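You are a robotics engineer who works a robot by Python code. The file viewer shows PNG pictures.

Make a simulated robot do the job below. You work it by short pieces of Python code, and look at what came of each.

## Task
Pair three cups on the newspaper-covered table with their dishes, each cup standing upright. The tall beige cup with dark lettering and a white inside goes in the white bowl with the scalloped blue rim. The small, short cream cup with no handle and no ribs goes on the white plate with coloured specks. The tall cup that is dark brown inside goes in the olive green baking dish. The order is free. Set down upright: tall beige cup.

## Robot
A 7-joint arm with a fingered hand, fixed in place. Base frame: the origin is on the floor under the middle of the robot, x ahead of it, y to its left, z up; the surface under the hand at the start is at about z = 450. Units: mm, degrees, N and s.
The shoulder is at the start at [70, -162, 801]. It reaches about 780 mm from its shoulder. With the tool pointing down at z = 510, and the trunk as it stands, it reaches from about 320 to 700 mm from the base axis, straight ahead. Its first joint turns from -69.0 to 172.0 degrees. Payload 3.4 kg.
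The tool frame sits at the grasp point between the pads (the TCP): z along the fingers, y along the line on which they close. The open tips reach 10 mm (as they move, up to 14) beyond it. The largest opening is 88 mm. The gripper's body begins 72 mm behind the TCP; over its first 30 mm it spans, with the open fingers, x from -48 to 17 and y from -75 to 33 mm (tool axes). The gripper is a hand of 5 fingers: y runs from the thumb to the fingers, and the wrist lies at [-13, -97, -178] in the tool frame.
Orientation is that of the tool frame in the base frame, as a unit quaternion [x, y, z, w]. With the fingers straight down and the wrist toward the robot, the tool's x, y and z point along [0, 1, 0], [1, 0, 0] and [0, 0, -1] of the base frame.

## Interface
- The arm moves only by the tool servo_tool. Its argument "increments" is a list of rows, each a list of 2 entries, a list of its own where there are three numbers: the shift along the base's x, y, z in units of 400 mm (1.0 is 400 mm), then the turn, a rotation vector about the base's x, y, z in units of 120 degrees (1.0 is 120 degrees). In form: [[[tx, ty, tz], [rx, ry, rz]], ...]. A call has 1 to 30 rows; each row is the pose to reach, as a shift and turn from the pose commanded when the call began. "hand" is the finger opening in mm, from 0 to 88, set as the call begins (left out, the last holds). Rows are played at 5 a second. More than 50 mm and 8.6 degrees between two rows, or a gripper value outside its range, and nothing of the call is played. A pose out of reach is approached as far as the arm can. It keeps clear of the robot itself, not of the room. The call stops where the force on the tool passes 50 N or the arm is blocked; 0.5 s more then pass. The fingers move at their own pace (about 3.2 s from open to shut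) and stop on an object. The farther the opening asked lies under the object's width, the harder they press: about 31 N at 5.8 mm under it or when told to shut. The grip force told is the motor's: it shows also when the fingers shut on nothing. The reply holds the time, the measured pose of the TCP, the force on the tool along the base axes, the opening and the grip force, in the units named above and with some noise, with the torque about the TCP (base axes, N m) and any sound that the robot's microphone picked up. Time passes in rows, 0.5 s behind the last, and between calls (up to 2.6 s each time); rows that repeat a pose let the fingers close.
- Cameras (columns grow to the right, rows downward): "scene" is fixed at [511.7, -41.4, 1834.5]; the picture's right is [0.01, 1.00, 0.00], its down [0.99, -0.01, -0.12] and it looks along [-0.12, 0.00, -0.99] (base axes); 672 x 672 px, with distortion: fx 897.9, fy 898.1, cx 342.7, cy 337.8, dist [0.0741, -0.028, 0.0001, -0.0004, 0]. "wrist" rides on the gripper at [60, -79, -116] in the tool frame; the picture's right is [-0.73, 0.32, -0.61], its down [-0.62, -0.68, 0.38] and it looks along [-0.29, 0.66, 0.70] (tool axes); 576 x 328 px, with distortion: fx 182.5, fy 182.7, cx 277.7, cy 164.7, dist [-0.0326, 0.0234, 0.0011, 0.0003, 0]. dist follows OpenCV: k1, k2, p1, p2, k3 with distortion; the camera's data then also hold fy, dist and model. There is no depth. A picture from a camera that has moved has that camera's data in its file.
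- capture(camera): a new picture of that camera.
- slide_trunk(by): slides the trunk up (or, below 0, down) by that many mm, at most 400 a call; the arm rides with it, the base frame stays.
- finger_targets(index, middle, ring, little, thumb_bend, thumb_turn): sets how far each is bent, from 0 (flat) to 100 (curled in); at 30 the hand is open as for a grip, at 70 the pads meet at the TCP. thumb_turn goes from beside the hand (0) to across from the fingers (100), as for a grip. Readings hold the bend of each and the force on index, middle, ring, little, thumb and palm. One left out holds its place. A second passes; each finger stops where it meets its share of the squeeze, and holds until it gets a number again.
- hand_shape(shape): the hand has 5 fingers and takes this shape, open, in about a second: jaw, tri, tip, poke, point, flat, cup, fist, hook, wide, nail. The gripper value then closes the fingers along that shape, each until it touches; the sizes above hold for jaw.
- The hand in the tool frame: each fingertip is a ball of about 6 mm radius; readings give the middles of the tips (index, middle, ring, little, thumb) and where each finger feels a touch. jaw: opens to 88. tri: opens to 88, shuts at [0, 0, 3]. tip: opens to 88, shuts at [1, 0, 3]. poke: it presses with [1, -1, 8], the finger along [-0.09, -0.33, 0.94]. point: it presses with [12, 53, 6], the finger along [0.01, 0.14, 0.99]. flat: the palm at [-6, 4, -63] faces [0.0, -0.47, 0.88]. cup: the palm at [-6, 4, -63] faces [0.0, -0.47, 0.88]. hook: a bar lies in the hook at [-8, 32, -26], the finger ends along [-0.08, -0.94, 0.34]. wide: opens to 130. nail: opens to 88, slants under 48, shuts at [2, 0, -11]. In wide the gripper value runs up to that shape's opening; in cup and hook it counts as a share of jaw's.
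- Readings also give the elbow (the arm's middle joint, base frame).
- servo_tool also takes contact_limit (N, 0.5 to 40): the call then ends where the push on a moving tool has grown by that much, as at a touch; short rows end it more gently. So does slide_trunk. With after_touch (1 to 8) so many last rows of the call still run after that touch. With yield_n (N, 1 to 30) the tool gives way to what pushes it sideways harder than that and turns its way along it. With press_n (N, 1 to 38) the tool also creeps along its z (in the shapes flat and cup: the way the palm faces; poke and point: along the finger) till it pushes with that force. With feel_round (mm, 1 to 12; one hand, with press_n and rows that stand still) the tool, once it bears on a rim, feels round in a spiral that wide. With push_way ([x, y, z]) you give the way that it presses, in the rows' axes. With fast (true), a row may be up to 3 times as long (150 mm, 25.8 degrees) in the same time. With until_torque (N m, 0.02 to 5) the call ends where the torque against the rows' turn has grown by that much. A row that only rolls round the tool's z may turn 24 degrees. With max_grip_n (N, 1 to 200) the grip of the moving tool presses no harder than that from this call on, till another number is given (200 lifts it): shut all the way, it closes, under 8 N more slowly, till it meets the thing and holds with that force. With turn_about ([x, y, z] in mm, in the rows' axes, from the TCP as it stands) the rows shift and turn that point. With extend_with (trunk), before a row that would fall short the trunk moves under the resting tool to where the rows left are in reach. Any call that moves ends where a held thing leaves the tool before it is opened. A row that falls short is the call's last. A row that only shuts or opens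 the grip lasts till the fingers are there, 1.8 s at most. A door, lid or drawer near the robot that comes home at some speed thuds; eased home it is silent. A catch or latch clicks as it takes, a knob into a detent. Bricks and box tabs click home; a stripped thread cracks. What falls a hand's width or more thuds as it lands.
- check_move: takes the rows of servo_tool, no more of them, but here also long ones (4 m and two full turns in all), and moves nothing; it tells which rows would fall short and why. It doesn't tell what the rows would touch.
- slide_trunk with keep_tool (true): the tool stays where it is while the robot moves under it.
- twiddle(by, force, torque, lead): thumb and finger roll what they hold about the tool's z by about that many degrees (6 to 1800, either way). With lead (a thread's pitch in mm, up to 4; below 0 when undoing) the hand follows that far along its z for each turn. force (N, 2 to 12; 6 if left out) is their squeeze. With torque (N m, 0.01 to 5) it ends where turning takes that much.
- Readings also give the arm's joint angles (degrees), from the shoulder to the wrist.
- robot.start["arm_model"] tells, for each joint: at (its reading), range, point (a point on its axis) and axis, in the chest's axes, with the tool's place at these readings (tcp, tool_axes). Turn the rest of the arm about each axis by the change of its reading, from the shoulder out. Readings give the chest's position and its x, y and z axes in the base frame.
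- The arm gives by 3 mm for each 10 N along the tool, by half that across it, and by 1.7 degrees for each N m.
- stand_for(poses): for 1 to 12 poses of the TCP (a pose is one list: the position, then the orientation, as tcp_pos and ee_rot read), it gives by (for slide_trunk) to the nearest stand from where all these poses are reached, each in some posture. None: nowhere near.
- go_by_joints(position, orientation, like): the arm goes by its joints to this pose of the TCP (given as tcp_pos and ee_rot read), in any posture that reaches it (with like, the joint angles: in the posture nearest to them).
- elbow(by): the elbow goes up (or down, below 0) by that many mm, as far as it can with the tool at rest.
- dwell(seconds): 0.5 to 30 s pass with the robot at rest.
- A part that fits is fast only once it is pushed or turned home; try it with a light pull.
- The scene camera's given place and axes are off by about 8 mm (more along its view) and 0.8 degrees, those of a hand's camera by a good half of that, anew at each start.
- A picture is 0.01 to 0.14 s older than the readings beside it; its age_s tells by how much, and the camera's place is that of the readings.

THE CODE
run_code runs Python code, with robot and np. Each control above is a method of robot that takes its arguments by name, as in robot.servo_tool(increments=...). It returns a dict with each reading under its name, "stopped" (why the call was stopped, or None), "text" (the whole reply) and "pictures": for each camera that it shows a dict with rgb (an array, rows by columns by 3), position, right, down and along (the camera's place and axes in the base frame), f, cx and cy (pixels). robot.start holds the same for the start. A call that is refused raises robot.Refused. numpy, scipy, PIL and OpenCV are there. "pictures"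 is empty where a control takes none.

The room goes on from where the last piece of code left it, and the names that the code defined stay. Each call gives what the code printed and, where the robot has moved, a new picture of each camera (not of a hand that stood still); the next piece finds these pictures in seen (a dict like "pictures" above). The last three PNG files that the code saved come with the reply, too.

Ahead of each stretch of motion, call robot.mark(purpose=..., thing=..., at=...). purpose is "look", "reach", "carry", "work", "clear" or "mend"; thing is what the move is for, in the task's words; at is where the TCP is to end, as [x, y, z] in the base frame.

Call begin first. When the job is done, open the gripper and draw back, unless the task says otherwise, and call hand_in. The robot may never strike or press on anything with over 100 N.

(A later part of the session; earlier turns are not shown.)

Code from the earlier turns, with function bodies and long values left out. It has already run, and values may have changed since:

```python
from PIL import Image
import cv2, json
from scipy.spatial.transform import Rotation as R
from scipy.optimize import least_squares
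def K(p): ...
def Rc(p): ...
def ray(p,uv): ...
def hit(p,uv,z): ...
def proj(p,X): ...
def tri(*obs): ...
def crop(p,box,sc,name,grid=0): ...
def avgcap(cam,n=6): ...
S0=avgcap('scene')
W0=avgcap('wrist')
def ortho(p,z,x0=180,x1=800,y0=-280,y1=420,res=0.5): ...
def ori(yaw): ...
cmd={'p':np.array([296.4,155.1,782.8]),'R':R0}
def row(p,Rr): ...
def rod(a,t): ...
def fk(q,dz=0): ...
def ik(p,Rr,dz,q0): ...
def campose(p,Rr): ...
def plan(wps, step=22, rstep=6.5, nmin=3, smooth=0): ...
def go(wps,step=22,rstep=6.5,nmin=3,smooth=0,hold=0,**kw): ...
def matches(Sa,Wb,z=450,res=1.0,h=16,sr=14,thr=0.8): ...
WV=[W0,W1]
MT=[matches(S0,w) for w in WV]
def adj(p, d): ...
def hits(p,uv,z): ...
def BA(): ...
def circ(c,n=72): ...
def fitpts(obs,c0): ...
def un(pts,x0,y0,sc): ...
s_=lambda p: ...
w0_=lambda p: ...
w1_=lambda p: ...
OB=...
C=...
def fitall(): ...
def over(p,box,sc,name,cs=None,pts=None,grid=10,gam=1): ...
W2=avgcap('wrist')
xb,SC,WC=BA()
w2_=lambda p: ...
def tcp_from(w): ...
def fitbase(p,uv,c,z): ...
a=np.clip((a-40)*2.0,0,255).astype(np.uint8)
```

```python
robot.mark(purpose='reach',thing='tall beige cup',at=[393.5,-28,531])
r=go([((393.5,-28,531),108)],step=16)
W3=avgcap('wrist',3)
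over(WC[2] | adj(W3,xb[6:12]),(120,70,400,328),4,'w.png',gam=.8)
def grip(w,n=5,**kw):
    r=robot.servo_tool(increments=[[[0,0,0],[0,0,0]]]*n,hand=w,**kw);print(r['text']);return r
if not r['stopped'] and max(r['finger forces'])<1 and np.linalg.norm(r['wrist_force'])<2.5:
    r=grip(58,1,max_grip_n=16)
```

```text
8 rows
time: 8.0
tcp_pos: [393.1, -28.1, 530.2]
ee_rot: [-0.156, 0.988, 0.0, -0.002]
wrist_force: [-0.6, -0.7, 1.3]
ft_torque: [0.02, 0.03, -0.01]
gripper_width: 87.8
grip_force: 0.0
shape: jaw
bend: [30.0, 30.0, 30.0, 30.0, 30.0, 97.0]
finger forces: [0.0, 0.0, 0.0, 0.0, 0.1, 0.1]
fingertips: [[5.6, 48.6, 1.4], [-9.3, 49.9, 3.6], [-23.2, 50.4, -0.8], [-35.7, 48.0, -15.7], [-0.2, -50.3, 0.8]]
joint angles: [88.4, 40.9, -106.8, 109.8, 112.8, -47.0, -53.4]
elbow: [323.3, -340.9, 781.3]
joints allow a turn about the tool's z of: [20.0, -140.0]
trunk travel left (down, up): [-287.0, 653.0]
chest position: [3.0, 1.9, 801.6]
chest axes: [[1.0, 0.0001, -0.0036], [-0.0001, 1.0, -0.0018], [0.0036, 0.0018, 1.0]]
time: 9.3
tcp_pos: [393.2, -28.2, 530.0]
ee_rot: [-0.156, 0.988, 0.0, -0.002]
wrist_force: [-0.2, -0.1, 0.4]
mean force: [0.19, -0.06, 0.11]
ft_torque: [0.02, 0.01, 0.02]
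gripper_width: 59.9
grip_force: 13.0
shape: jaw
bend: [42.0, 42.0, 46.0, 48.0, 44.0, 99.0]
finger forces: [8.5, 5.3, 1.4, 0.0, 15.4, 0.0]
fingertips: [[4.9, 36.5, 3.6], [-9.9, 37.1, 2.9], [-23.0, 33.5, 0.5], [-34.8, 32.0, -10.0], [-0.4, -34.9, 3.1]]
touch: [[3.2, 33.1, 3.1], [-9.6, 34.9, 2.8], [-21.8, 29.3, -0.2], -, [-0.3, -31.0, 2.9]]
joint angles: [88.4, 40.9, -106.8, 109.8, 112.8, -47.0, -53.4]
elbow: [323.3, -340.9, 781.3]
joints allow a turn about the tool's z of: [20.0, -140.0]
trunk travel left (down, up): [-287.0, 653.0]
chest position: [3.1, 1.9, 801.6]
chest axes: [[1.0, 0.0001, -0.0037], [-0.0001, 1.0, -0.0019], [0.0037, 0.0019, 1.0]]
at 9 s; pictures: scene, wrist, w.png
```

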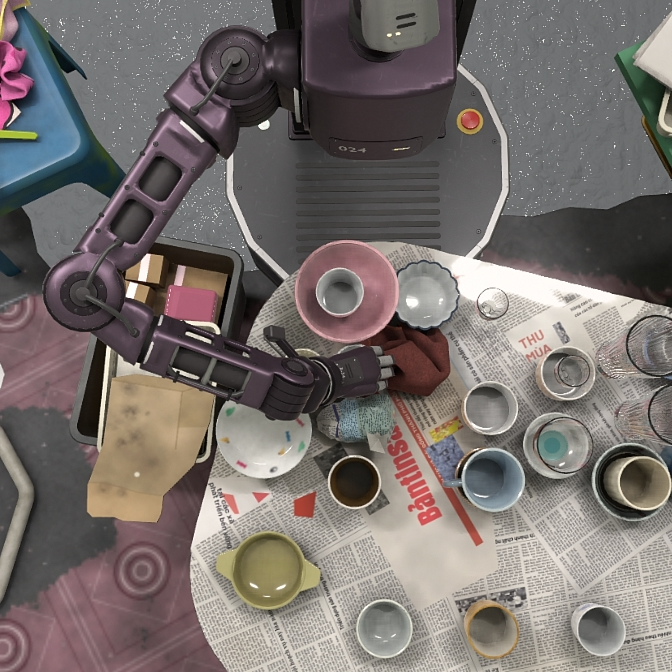

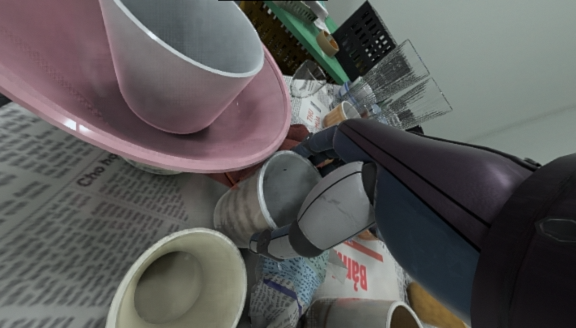

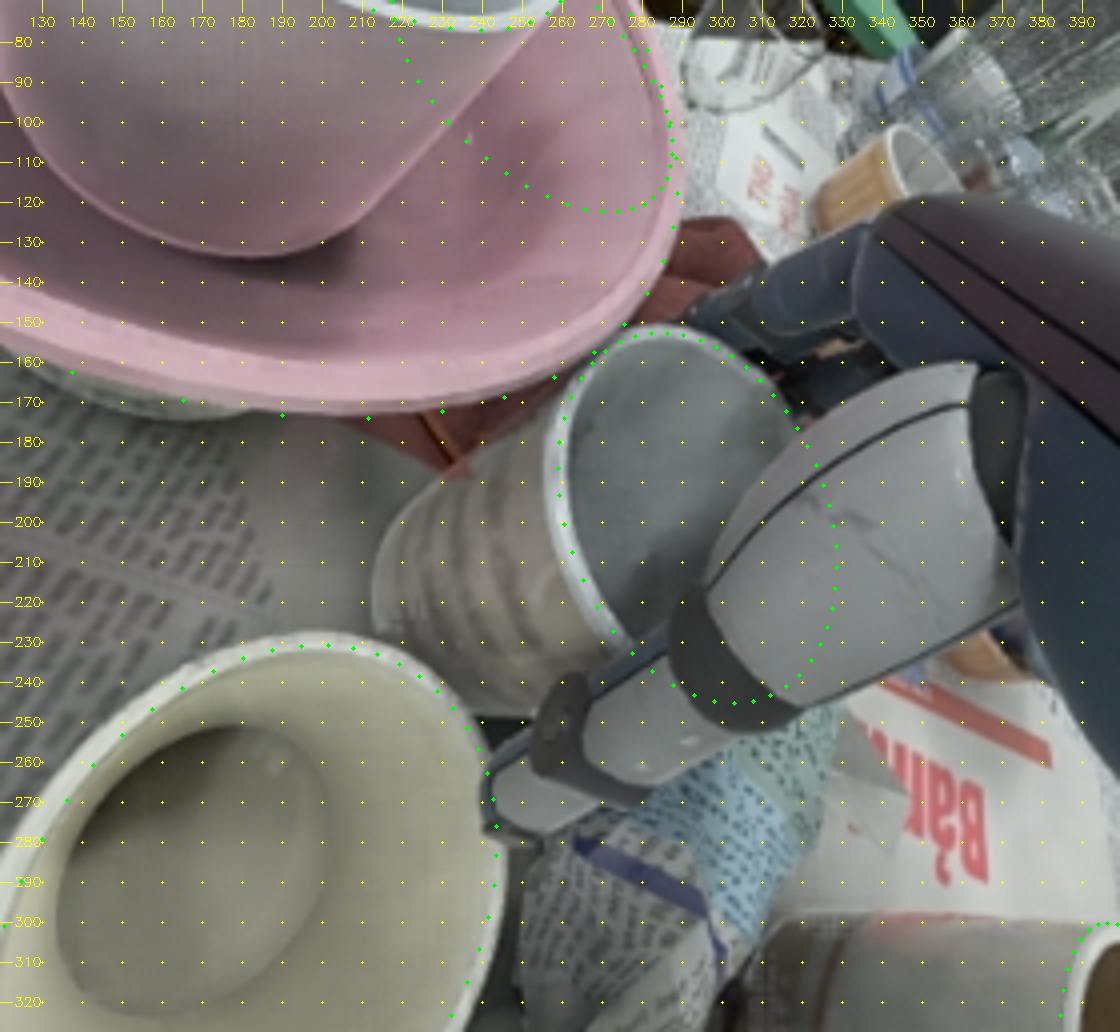

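```python
W4=avgcap('wrist',4);W4c=adj(W4,xb[6:12])
over(W4c,(190,120,350,280),6,'w.png',gam=.8,cs=[C['beige'],[*C['beige'][:2],453,28],C['pink']])
wp=[((398,-27.5,560),108),((405,-24,622),112),((372,55,632),138),((284,86,622),158),((282,84,600),158)]
Pp=plan(wp,step=18,smooth=18);print(Pp, np.linalg.norm(Pp[:,:2]-C['pink'][:2],axis=1))
print(robot.check_move(increments=[row(q[:3],ori(q[3])) for q in Pp]+[row((281,78,535),ori(158))])['text'])
```

```text
[[394.2 -27.9 535.6 108. ]
 [395.9 -27.7 546.9 108. ]
 [398.4 -27.1 564.8 108.5]
 [400.6 -26.2 582.7 109.5]
 [402.6 -25.2 600.6 110.6]
 [402.8 -20.3 617.6 113. ]
 [397.1  -5.1 624.4 118.2]
 [390.2  11.5 626.5 123.7]
 [383.3  28.1 628.6 129.1]
 [375.8  44.4 630.5 134.6]
 [363.2  57.1 630.8 139.7]
 [346.6  64.  629.1 143.8]
 [329.6  69.9 627.2 147.6]
 [312.7  75.9 625.3 151.5]
 [295.8  81.8 622.8 155.3]
 [284.6  84.6 612.9 157.7]
 [282.3  84.3 603.6 158. ]
 [282.   84.  600.  158. ]] [108.2 110.  112.5 114.7 116.8 117.7 115.4 114.9 117.2 121.5 122.1 118.3 116.2 116.9 120.1 122.6 122.4 122.1]
every row is in reach
fingertips at the last pose, as now bent (base frame): [[245.0, 87.0, 531.0], [250.0, 101.0, 531.0], [258.0, 112.0, 534.0], [263.0, 123.0, 544.0], [313.0, 65.0, 531.0]]
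at 9 s; pictures: scene, wrist, w.png
```

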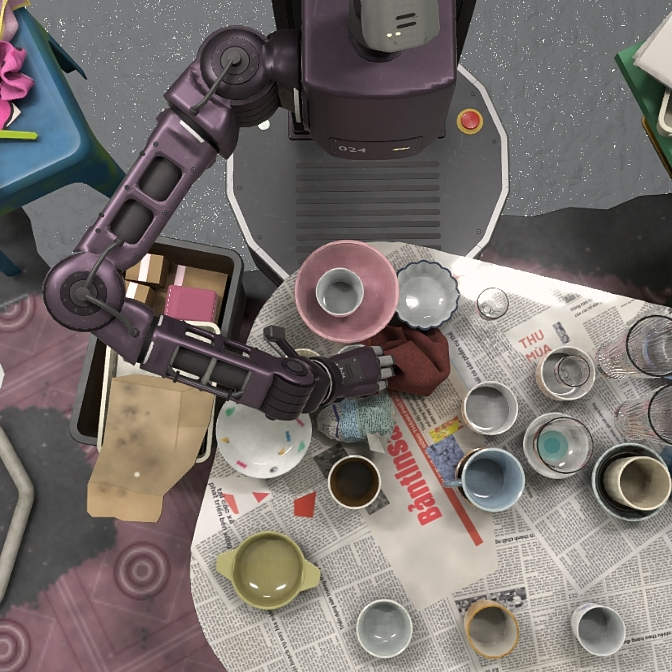

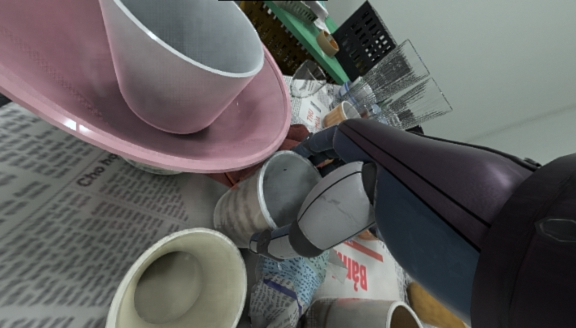

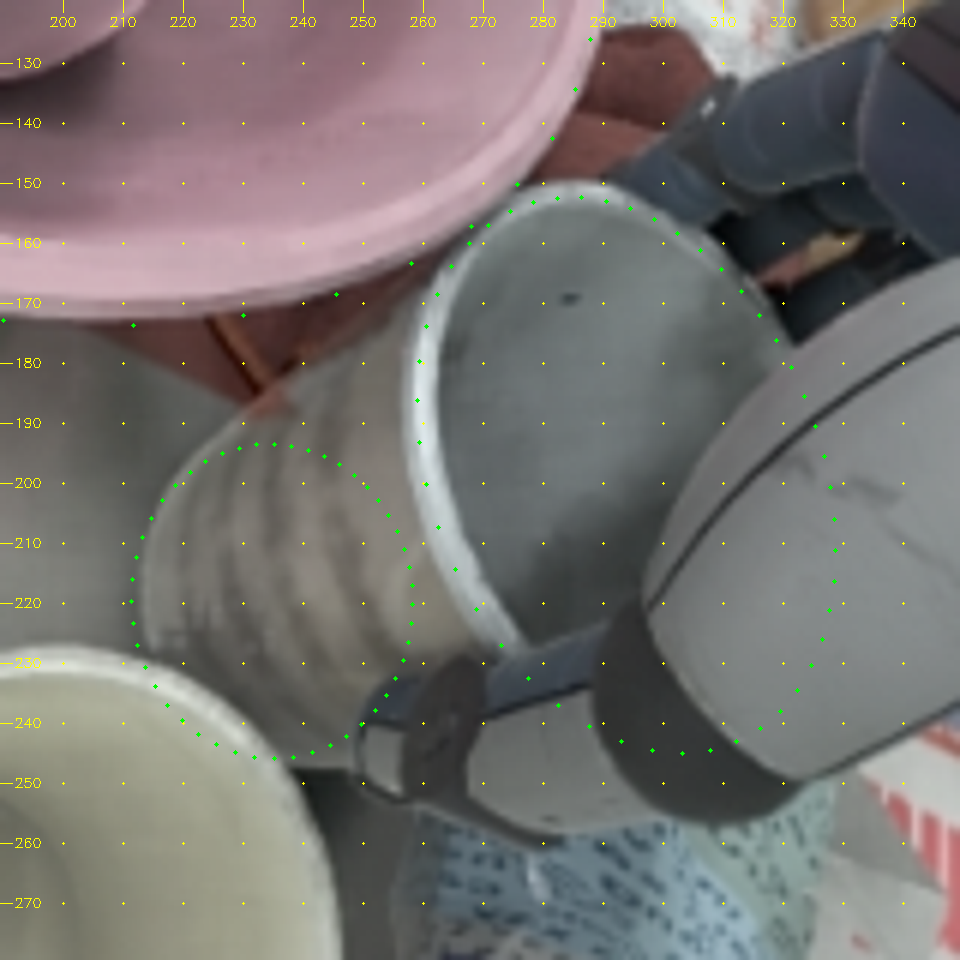

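```python
robot.mark(purpose='carry',thing='tall beige cup to the white bowl with the scalloped blue rim',at=[281.5,77,536])
wp=[((400,-27.3,555),108),((408,-23,625),112),((376,58,636),138),((284,87,625),158),((282,81,596),158)]
r=go(wp,step=17,smooth=16)
W5=avgcap('wrist',4);W5c=adj(W5,xb[6:12]);tp=np.array(r['tcp_pos'])
cc=tp+ori(158).apply([-3.1,.6,0])
over(W5c,(150,110,350,300),5,'w.png',gam=.8,cs=[[cc[0],cc[1],tp[2]+21.7,33.6],[cc[0],cc[1],tp[2]-77,28],C['pink'],C['bowl'],C['pinkcup']])
```

```text
20 rows
time: 13.7
tcp_pos: [281.8, 80.8, 593.3]
ee_rot: [-0.56, 0.829, 0.001, -0.003]
wrist_force: [1.1, -0.1, -1.7]
ft_torque: [-0.01, 0.0, 0.03]
gripper_width: 59.6
grip_force: 9.2
shape: jaw
bend: [44.0, 41.0, 44.0, 48.0, 43.0, 99.0]
finger forces: [3.2, 3.0, 2.0, 0.0, 7.5, 0.1]
fingertips: [[5.2, 34.5, 2.8], [-9.9, 36.9, 3.1], [-23.5, 34.8, -0.2], [-34.8, 32.0, -10.0], [-0.1, -37.5, 3.5]]
touch: [[4.0, 31.0, 3.2], [-8.9, 33.0, 3.2], [-21.0, 31.1, -0.4], -, [0.4, -31.7, 3.1]]
joint angles: [91.1, 13.2, -98.2, 110.2, 123.4, -66.7, -70.8]
elbow: [376.3, -208.4, 805.6]
joints allow a turn about the tool's z of: [50.0, -80.0]
trunk travel left (down, up): [-287.0, 653.0]
chest position: [2.6, 2.0, 806.7]
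chest axes: [[1.0, 0.0001, -0.004], [-0.0001, 1.0, -0.0024], [0.004, 0.0024, 1.0]]
at 14 s; pictures: scene, wrist, w.png
```

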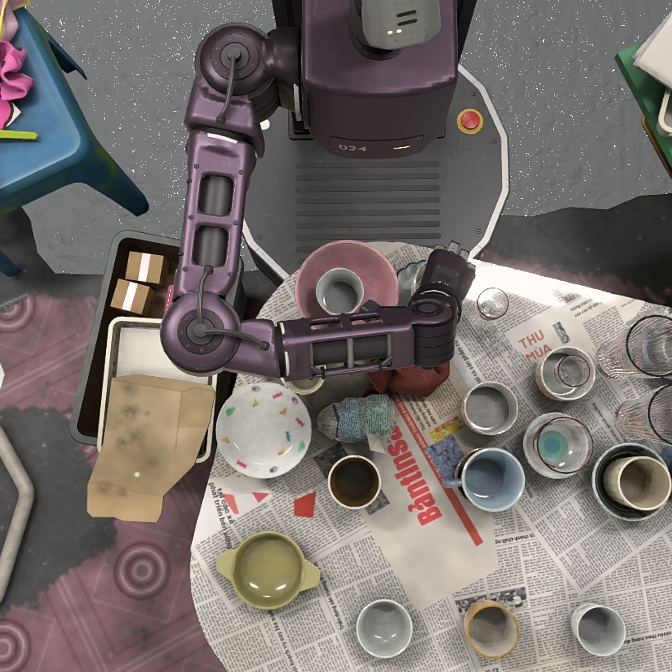

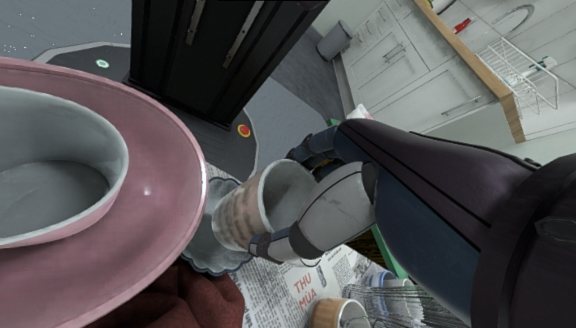

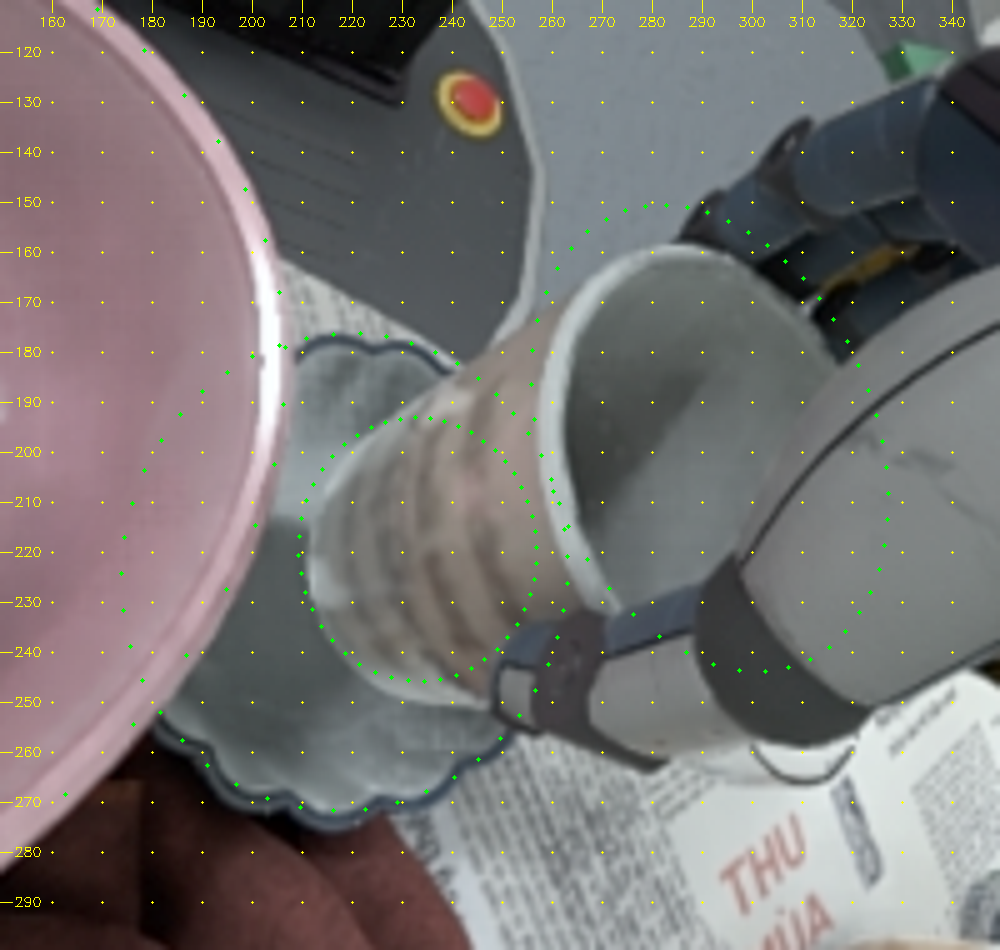

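```python
w5_=lambda p:un(p,150,110,5)
rim=w5_([(678,252),(600,280),(558,360),(550,440),(565,525),(605,600),(760,272),(822,338)])
base=w5_([(310,545),(330,480),(385,425),(320,615),(370,678)])
def fitfixed(p,uv,c,free=(0,1)):
    def f(x):
        cc=np.array(c,float);cc[list(free)]=x;Cc=proj(p,circ(cc,720));res=[]
        for u in np.array(uv):
            i=np.argmin(np.linalg.norm(Cc-u,axis=1));t=Cc[(i+1)%720]-Cc[i-1];t/=np.linalg.norm(t);d=u-Cc[i];res.append(t[0]*d[1]-t[1]*d[0])
        return res
    r=least_squares(f,np.array(c,float)[list(free)],diff_step=1e-4);return r.x,r.fun
print(tcp_from(W4),tcp_from(W5))
print(fitfixed(W5c,rim,[282,84,615,33.6],(0,1,2)),fitfixed(W5c,rim,[282,84,615,33.6]))
print(fitfixed(W5c,base,[282,84,518,28]))
print(fitfixed(W5c,w5_([(340,342),(420,347),(170,730),(240,800),(330,825),(410,812),(495,760)]),C['bowl']))
```

```text
(array([393.3, -27.7, 530.8]), array([  0.1,   0. , 107.8])) (array([281.7,  83.7, 593.6]), array([  0.5,   0.4, 158. ]))
(array([285.5,  90.2, 609.7]), array([-0.4,  0.2, -0.3,  0. ,  0.4, -0.2,  0.7, -0.4])) (array([288.9,  87.3]), array([-0.7,  0.7,  0.3,  0.1, -0.1, -1.6, -0.3, -2.1]))
(array([284. ,  85.4]), array([-0.5, -0.4,  1.2, -0. ,  0.8]))
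(array([284.3,  79.7]), array([ 0.3,  1.2, -0.3,  0.6,  0.4,  0.1,  0.1]))
at 14 s; pictures: none, as the robot has not moved
```

```python
def lower(xy,zslow,zend,lim=2.5,ds=1.6):
    p0=cmd['p'].copy();n1=max(1,int(np.ceil((p0[2]-zslow)/5)))
    ps=[np.r_[p0[:2]+(np.array(xy)-p0[:2])*min(1,(i+1)/max(1,n1*.5)),p0[2]+(zslow-p0[2])*(i+1)/n1] for i in range(n1)]
    ps+=[np.r_[xy,z] for z in np.arange(zslow-ds,zend-.01,-ds)]
    assert len(ps)<=30,len(ps)
    r=robot.servo_tool(increments=[row(p,cmd['R']) for p in ps],contact_limit=lim)
    cmd['p']=np.array(r['tcp_pos']) if r['stopped'] else ps[-1]
    print(r['stopped']);print(r['text']);return r
r=lower((282,76),551,528)
W6=avgcap('wrist',4);W6c=adj(W6,xb[6:12]);print(tcp_from(W6))
over(W6c,(170,110,370,300),5,'w.png',gam=.8,cs=[[283,80,558,33.6],[283,80,459,28],C['pink'],C['bowl']])
```

```text
stopped in row 16: the force on the tool changed by as much as was asked; the commanded pose now lies on the row's line, as far along as the tool got
time: 17.5
tcp_pos: [280.5, 77.1, 543.1]
ee_rot: [-0.56, 0.829, 0.001, -0.003]
wrist_force: [-0.6, 0.0, -1.2]
ft_torque: [0.02, 0.0, 0.02]
gripper_width: 58.7
grip_force: 4.8
shape: jaw
bend: [44.0, 42.0, 43.0, 49.0, 44.0, 99.0]
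finger forces: [2.1, 2.4, 1.5, 0.0, 5.4, 0.1]
fingertips: [[5.2, 34.5, 2.8], [-9.9, 36.9, 3.3], [-23.5, 34.8, -0.2], [-35.3, 31.9, -9.9], [0.2, -36.7, 2.1]]
touch: [[3.0, 30.4, 2.6], [-9.2, 33.2, 2.9], [-19.5, 32.1, -0.2], -, [-0.9, -32.1, 2.0]]
joint angles: [85.3, 13.4, -102.0, 108.8, 117.3, -64.4, -73.0]
elbow: [375.7, -205.7, 773.0]
joints allow a turn about the tool's z of: [110.0, -100.0]
trunk travel left (down, up): [-292.0, 648.0]
chest position: [2.5, 2.0, 806.7]
chest axes: [[1.0, 0.0001, -0.0039], [-0.0001, 1.0, -0.0024], [0.0039, 0.0024, 1.0]]
stopped in row 16: the force on the tool changed by as much as was asked; the commanded pose now lies on the row's line, as far along as the tool got
(array([281.7,  78.7, 543.5]), array([  0.3,   0.4, 158.1]))
at 18 s; pictures: scene, wrist, w.png
```

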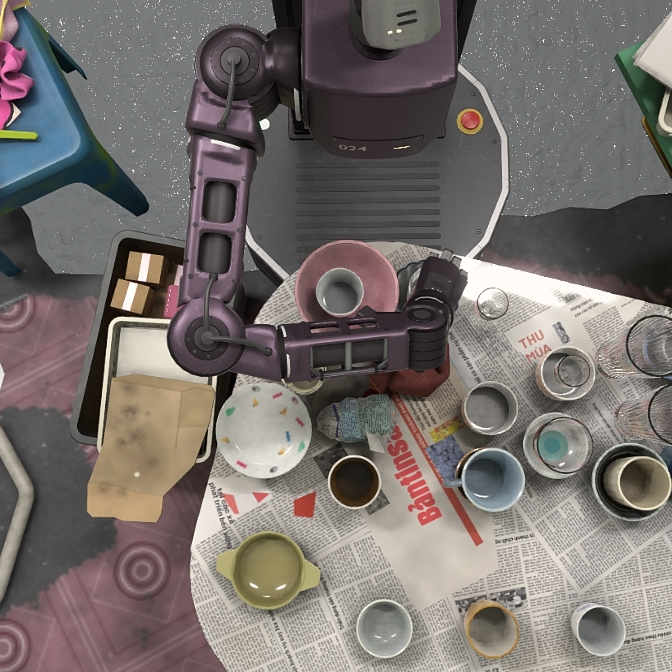

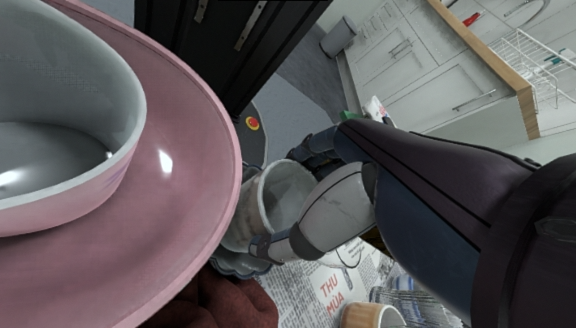

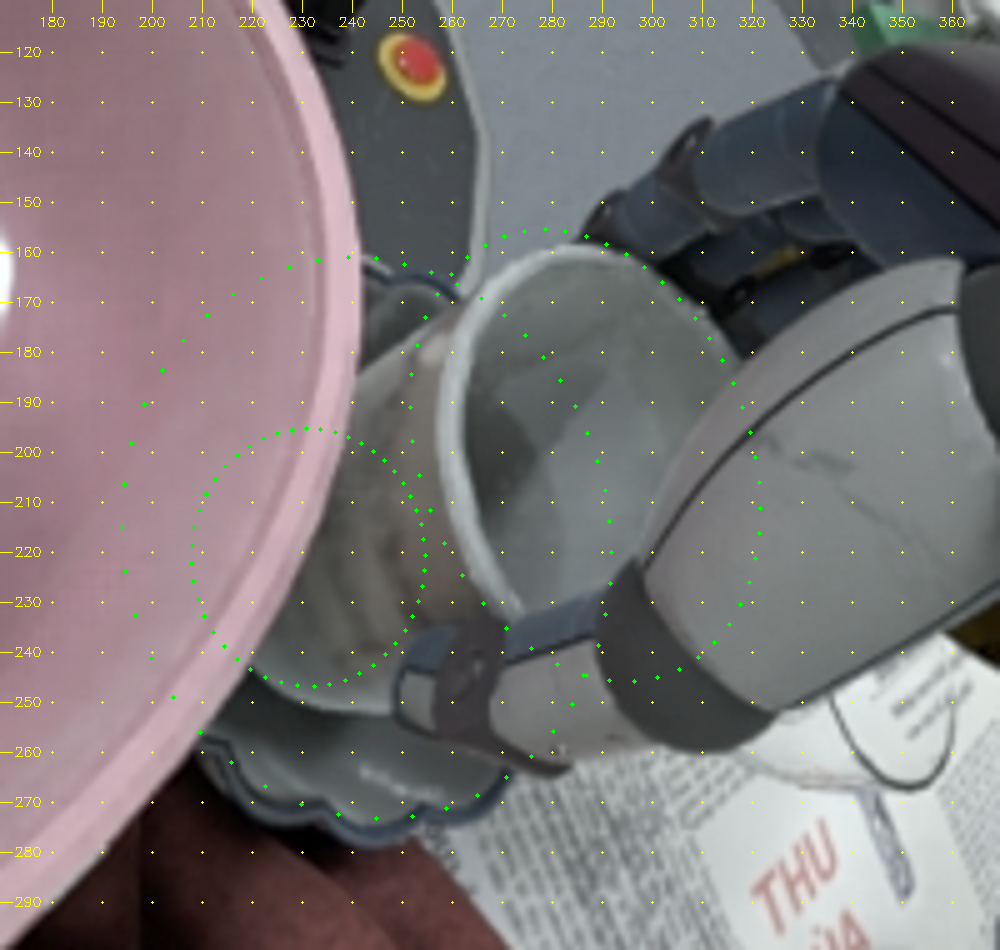

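```python
cmd['p']=np.array([282,76,543.2])
robot.mark(purpose='clear',thing='tall beige cup',at=[283,78,620])
r=robot.servo_tool(increments=[[[0,0,0],[0,0,0]]],hand=88);print(r['time'],r['gripper_width'],r['finger forces'],r['text'][-200:])
W7=avgcap('wrist',3);W7c=adj(W7,xb[6:12])
over(W7c,(170,110,370,300),4,'w7.png',gam=.8,cs=[[285,82,558,33.6],[285,82,459,28],C['pink'],C['bowl']])
if r['gripper_width']>84 and max(r['finger forces'])<.6:
    robot.mark(purpose='reach',thing='small, short cream cup',at=[391.5,-102.5,497])
    r=go([((283,78,625),158),((340,-5,642),122),((391.5,-102.5,625),82),((391.5,-102.5,565),80)],step=24,smooth=22)
    S8=avgcap('scene');W8=avgcap('wrist');W8c=adj(W8,xb[6:12]);print(tcp_from(W8))
    over(W8c,(60,70,380,328),4,'w.png',gam=.8)
    over(SC|{'rgb':S8['rgb']},(205,230,530,520),4,'s.png')
```

```text
18.7 84.5 [0.1, 0.0, 0.1, 0.0, 0.0, 0.1] ut the tool's z of: [110.0, -100.0]
trunk travel left (down, up): [-292.0, 648.0]
chest position: [2.5, 2.0, 806.8]
chest axes: [[1.0, 0.0001, -0.0038], [-0.0001, 1.0, -0.0023], [0.0038, 0.0023, 1.0]]
19 rows
time: 22.8
tcp_pos: [389.7, -101.6, 566.8]
ee_rot: [0.083, 0.997, -0.001, -0.004]
wrist_force: [0.0, -1.2, -0.4]
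ft_torque: [0.01, 0.03, 0.0]
gripper_width: 84.5
grip_force: 0.1
shape: jaw
bend: [31.0, 30.0, 30.0, 30.0, 16.0, 98.0]
finger forces: [0.1, 0.1, 0.1, 0.0, 0.1, 0.0]
fingertips: [[5.1, 49.7, 2.4], [-8.8, 50.6, 2.6], [-23.5, 50.4, 1.4], [-35.8, 48.0, -16.3], [-0.2, -50.7, 1.3]]
joint angles: [93.3, 60.0, -107.9, 123.6, 97.8, -41.7, -24.1]
elbow: [246.8, -414.2, 806.7]
joints allow a turn about the tool's z of: [140.0, -170.0]
trunk travel left (down, up): [-292.0, 648.0]
chest position: [2.7, 1.9, 807.5]
chest axes: [[1.0, 0.0, -0.0034], [0.0, 1.0, -0.0015], [0.0034, 0.0015, 1.0]]
(array([ 389.7, -100.7,  567.2]), array([ 0.2,  0.4, 80.4]))
at 23 s; pictures: scene, wrist, w7.png, w.png, s.png
```

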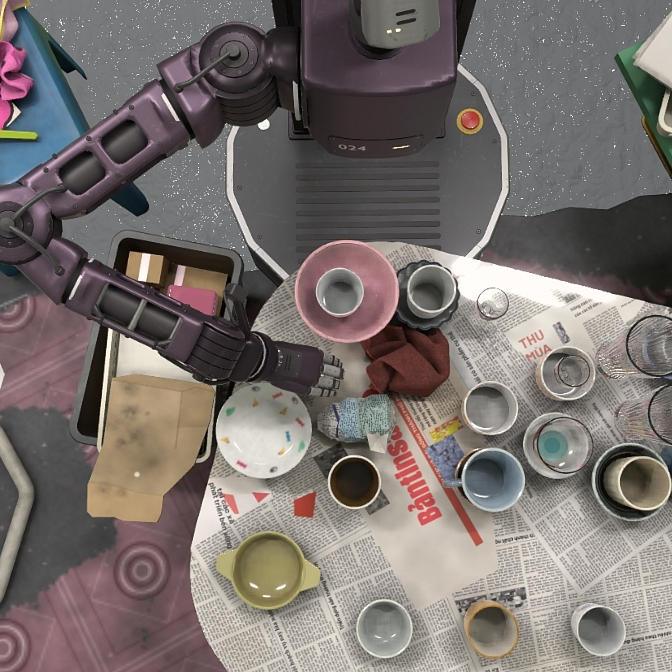

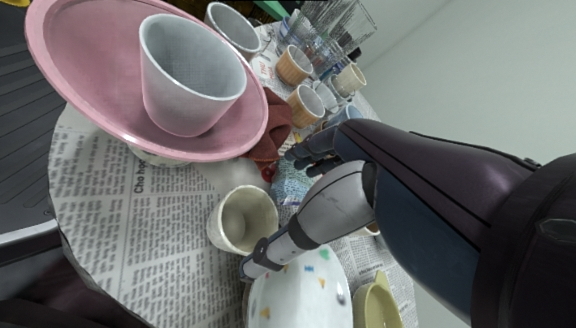

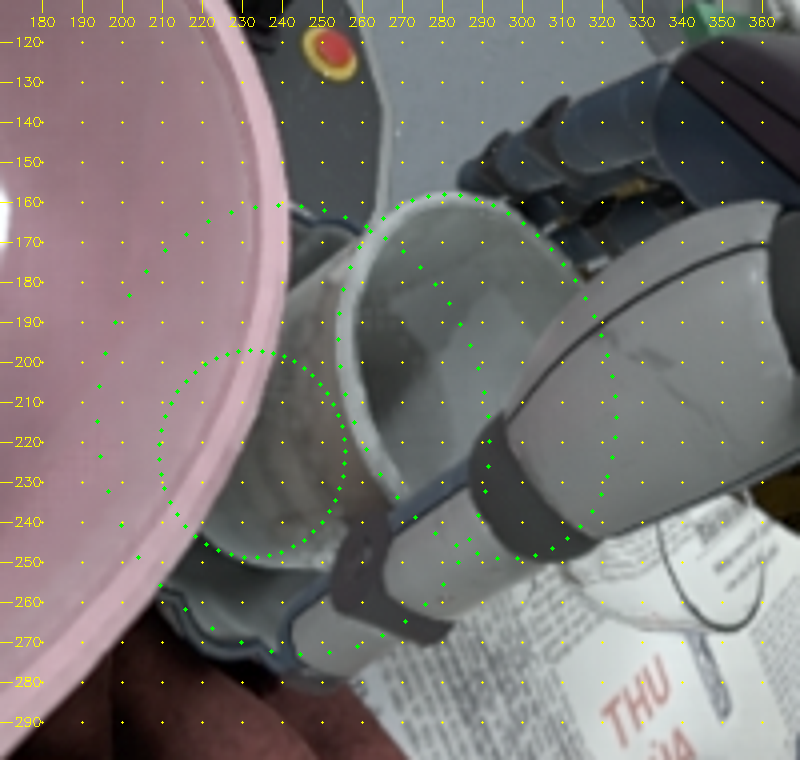

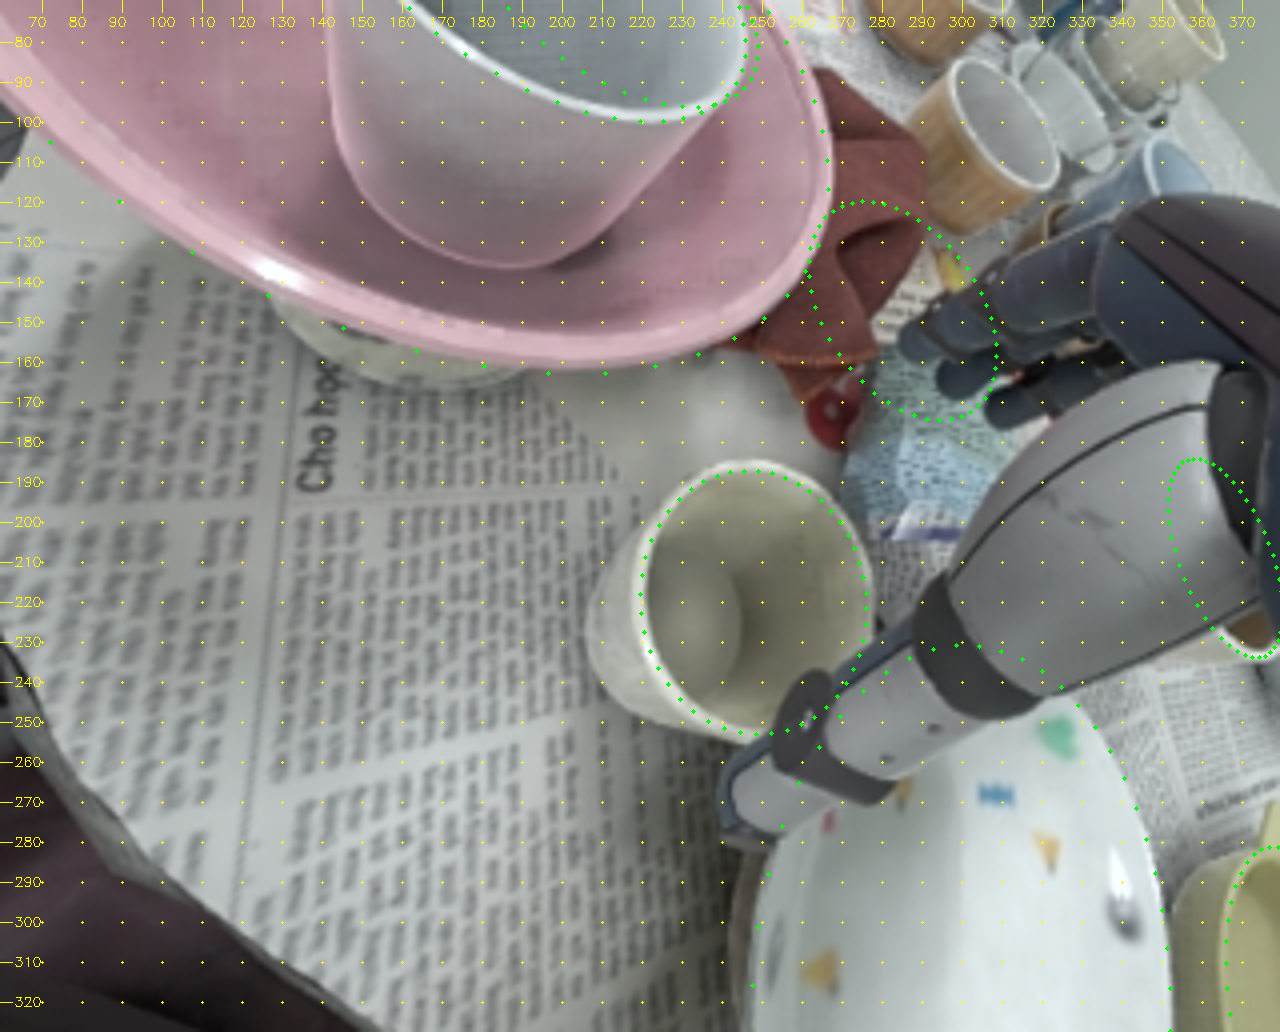

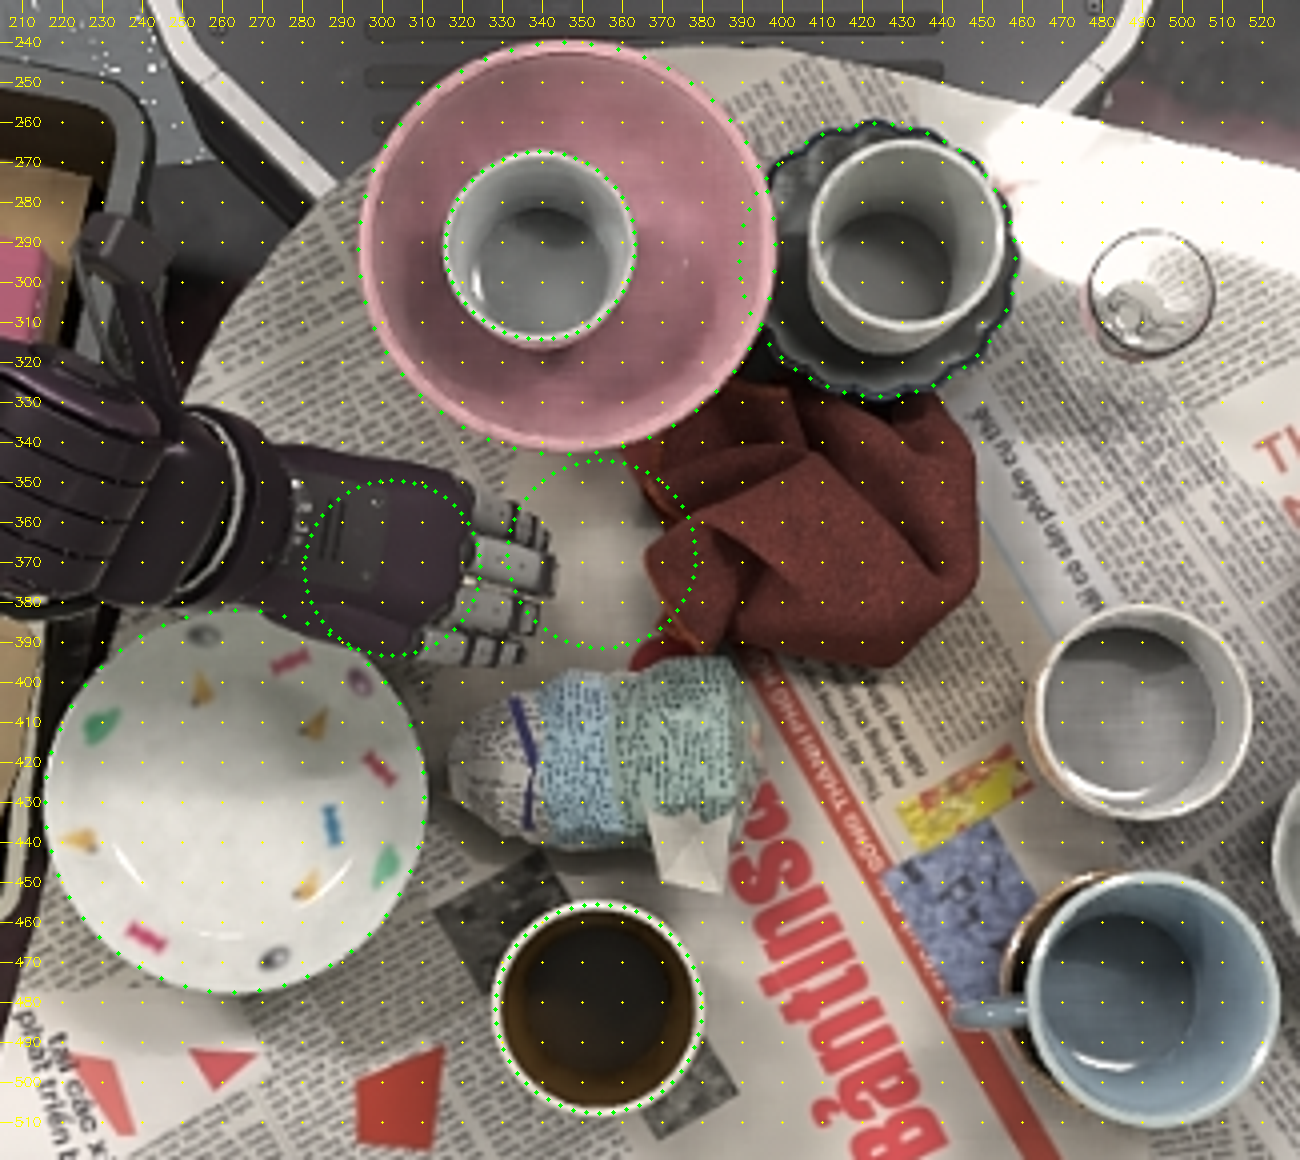

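```python
robot.mark(purpose='reach',thing='small, short cream cup',at=[392,-103.5,496])
r=go([((392,-103.5,496),80)],step=15)
W9=avgcap('wrist',3)
over(adj(W9,xb[6:12]),(170,110,400,328),4,'w9.png',gam=.8,cs=[C['cream'],C['plate']])
if not r['stopped'] and max(r['finger forces'])<1 and np.linalg.norm(r['wrist_force'])<2.5:
    r=grip(52,1,max_grip_n=14)
    W10=avgcap('wrist',3)
    over(adj(W10,xb[6:12]),(170,110,400,328),4,'w.png',gam=.8,cs=[C['cream'],C['plate'],[*C['cream'][:2],453,26]])
```

```text
7 rows
time: 24.5
tcp_pos: [391.6, -103.3, 496.3]
ee_rot: [0.089, 0.996, -0.002, 0.0]
wrist_force: [0.4, -0.4, 1.1]
ft_torque: [0.01, -0.02, 0.0]
gripper_width: 84.5
grip_force: 0.0
shape: jaw
bend: [31.0, 30.0, 30.0, 30.0, 16.0, 98.0]
finger forces: [0.0, 0.0, 0.1, 0.0, 0.0, 0.0]
fingertips: [[5.1, 49.7, 2.4], [-8.8, 50.6, 2.6], [-23.5, 50.4, 1.4], [-35.8, 48.0, -16.3], [-0.2, -50.7, 1.3]]
joint angles: [85.4, 57.1, -112.8, 118.7, 90.1, -33.1, -25.5]
elbow: [256.9, -406.9, 780.2]
joints allow a turn about the tool's z of: [0.0, -180.0]
trunk travel left (down, up): [-292.0, 648.0]
chest position: [3.4, 1.2, 807.3]
chest axes: [[1.0, 0.0, -0.0034], [-0.0001, 1.0, -0.0016], [0.0034, 0.0016, 1.0]]
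time: 25.8
tcp_pos: [392.0, -103.2, 496.3]
ee_rot: [0.089, 0.996, -0.001, 0.0]
wrist_force: [0.2, 0.7, 0.3]
mean force: [-0.28, -0.05, 0.06]
ft_torque: [0.01, 0.0, -0.02]
gripper_width: 67.9
grip_force: 14.0
shape: jaw
bend: [44.0, 42.0, 45.0, 46.0, 37.0, 99.0]
finger forces: [6.9, 2.4, 1.3, 0.0, 10.8, 0.0]
fingertips: [[4.9, 33.5, 4.2], [-8.8, 36.7, 4.0], [-23.2, 34.6, 0.2], [-36.7, 34.6, -10.4], [-0.4, -33.9, 4.5]]
touch: [[4.3, 30.8, 3.0], [-8.7, 33.1, 2.9], [-20.6, 30.3, -1.1], -, [0.6, -29.9, -15.7]]
joint angles: [85.3, 57.1, -112.7, 118.7, 90.2, -33.0, -25.6]
elbow: [258.5, -408.6, 777.8]
joints allow a turn about the tool's z of: [0.0, -180.0]
trunk travel left (down, up): [-292.0, 648.0]
chest position: [3.4, 1.2, 807.3]
chest axes: [[1.0, 0.0001, -0.0034], [-0.0001, 1.0, -0.0016], [0.0034, 0.0016, 1.0]]
at 26 s; pictures: scene, wrist, w9.png, w.png
```

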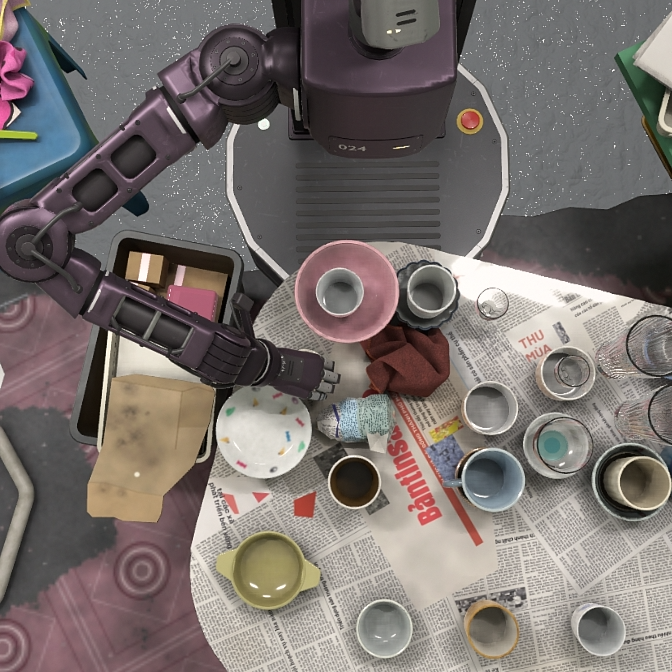

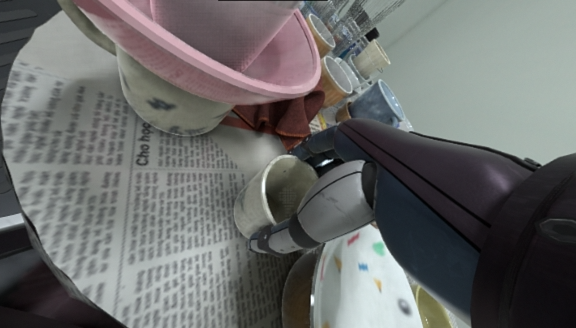

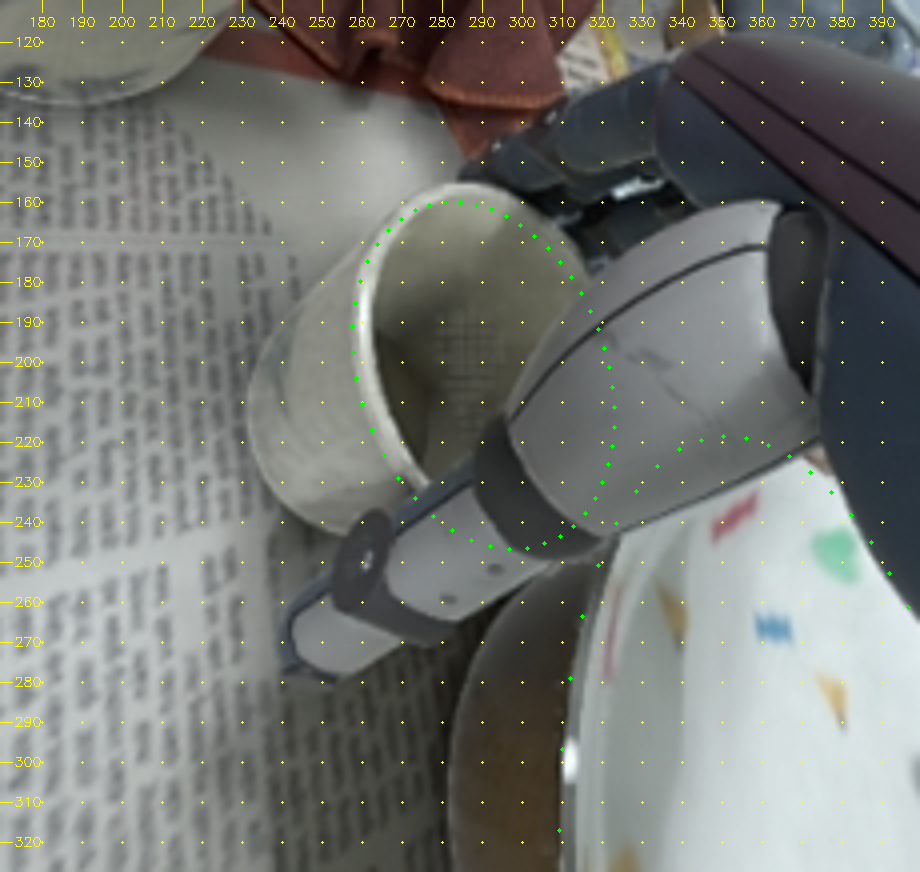

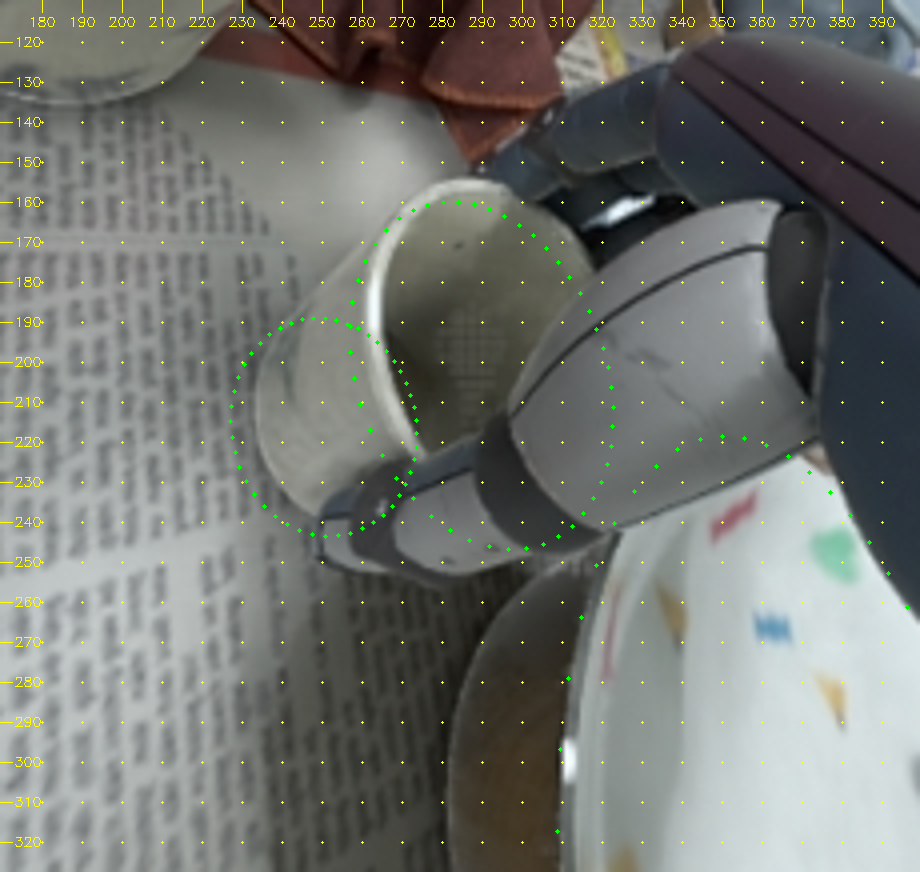

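```python
robot.mark(purpose='carry',thing='small, short cream cup to the white plate with coloured specks',at=[475.5,-161,549])
wp=[((385,-98.5,499),80),((382,-97,530),80),((392,-103,596),80),((475.5,-161,600),80),((475.5,-161,574),80)]
p0=cmd['p'].copy();first=[np.array([388.5,-101,497]),np.array([385,-98.5,501])]
cmd['p']=first[-1];Pp=plan(wp[1:],step=18,smooth=14);cmd['p']=p0
ps=first+[q[:3] for q in Pp];print(np.array(ps))
r=robot.servo_tool(increments=[row(p,cmd['R']) for p in ps]);print(r['stopped'],r['text'])
cmd['p']=ps[-1] if not r['stopped'] else np.array(r['tcp_pos'])
W11=avgcap('wrist',4);W11c=adj(W11,xb[6:12]);tp=np.array(r['tcp_pos']);print(tcp_from(W11))
cc=tp+[5.8,1,0]
over(W11c,(150,110,400,328),5,'w.png',gam=1,cs=[[cc[0],cc[1],tp[2]+17.3,33],[cc[0],cc[1],tp[2]-43,22],C['plate']])
```

```text
[[ 388.5 -101.   497. ]
 [ 385.   -98.5  501. ]
 [ 384.5  -98.3  505.4]
 [ 383.4  -97.7  516.1]
 [ 383.   -97.6  533.2]
 [ 385.1  -98.8  550.2]
 [ 387.6 -100.4  567. ]
 [ 390.2 -101.9  583.9]
 [ 399.4 -108.2  595.7]
 [ 413.4 -117.9  597. ]
 [ 427.5 -127.7  597.7]
 [ 441.5 -137.4  598.4]
 [ 455.6 -147.2  599. ]
 [ 469.6 -156.9  598.4]
 [ 475.5 -161.   586.6]
 [ 475.5 -161.   577.4]
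 [ 475.5 -161.   574. ]]
None time: 29.6
tcp_pos: [475.3, -160.5, 573.7]
ee_rot: [0.089, 0.996, -0.001, 0.0]
wrist_force: [0.2, -0.3, -1.0]
ft_torque: [-0.02, 0.03, 0.02]
gripper_width: 66.8
grip_force: 14.2
shape: jaw
bend: [44.0, 42.0, 46.0, 47.0, 37.0, 99.0]
finger forces: [6.8, 2.4, 1.8, 0.0, 11.4, 0.0]
fingertips: [[4.9, 33.5, 4.2], [-9.4, 36.5, 3.5], [-23.0, 32.8, -0.8], [-36.5, 33.9, -10.3], [-0.4, -33.9, 4.5]]
touch: [[3.8, 29.7, 2.9], [-8.6, 32.2, 3.6], [-21.4, 29.3, -0.4], -, [0.9, -31.7, -15.5]]
joint angles: [90.9, 57.8, -102.4, 99.5, 116.8, -51.4, -50.7]
elbow: [258.1, -406.6, 805.3]
joints allow a turn about the tool's z of: [190.0, -60.0]
trunk travel left (down, up): [-292.0, 648.0]
chest position: [3.6, 0.9, 809.9]
chest axes: [[1.0, 0.0001, -0.0036], [-0.0001, 1.0, -0.0015], [0.0036, 0.0015, 1.0]]
(array([ 476.3, -161. ,  575.7]), array([-0.1,  0. , 79.8]))
at 30 s; pictures: scene, wrist, w.png
```

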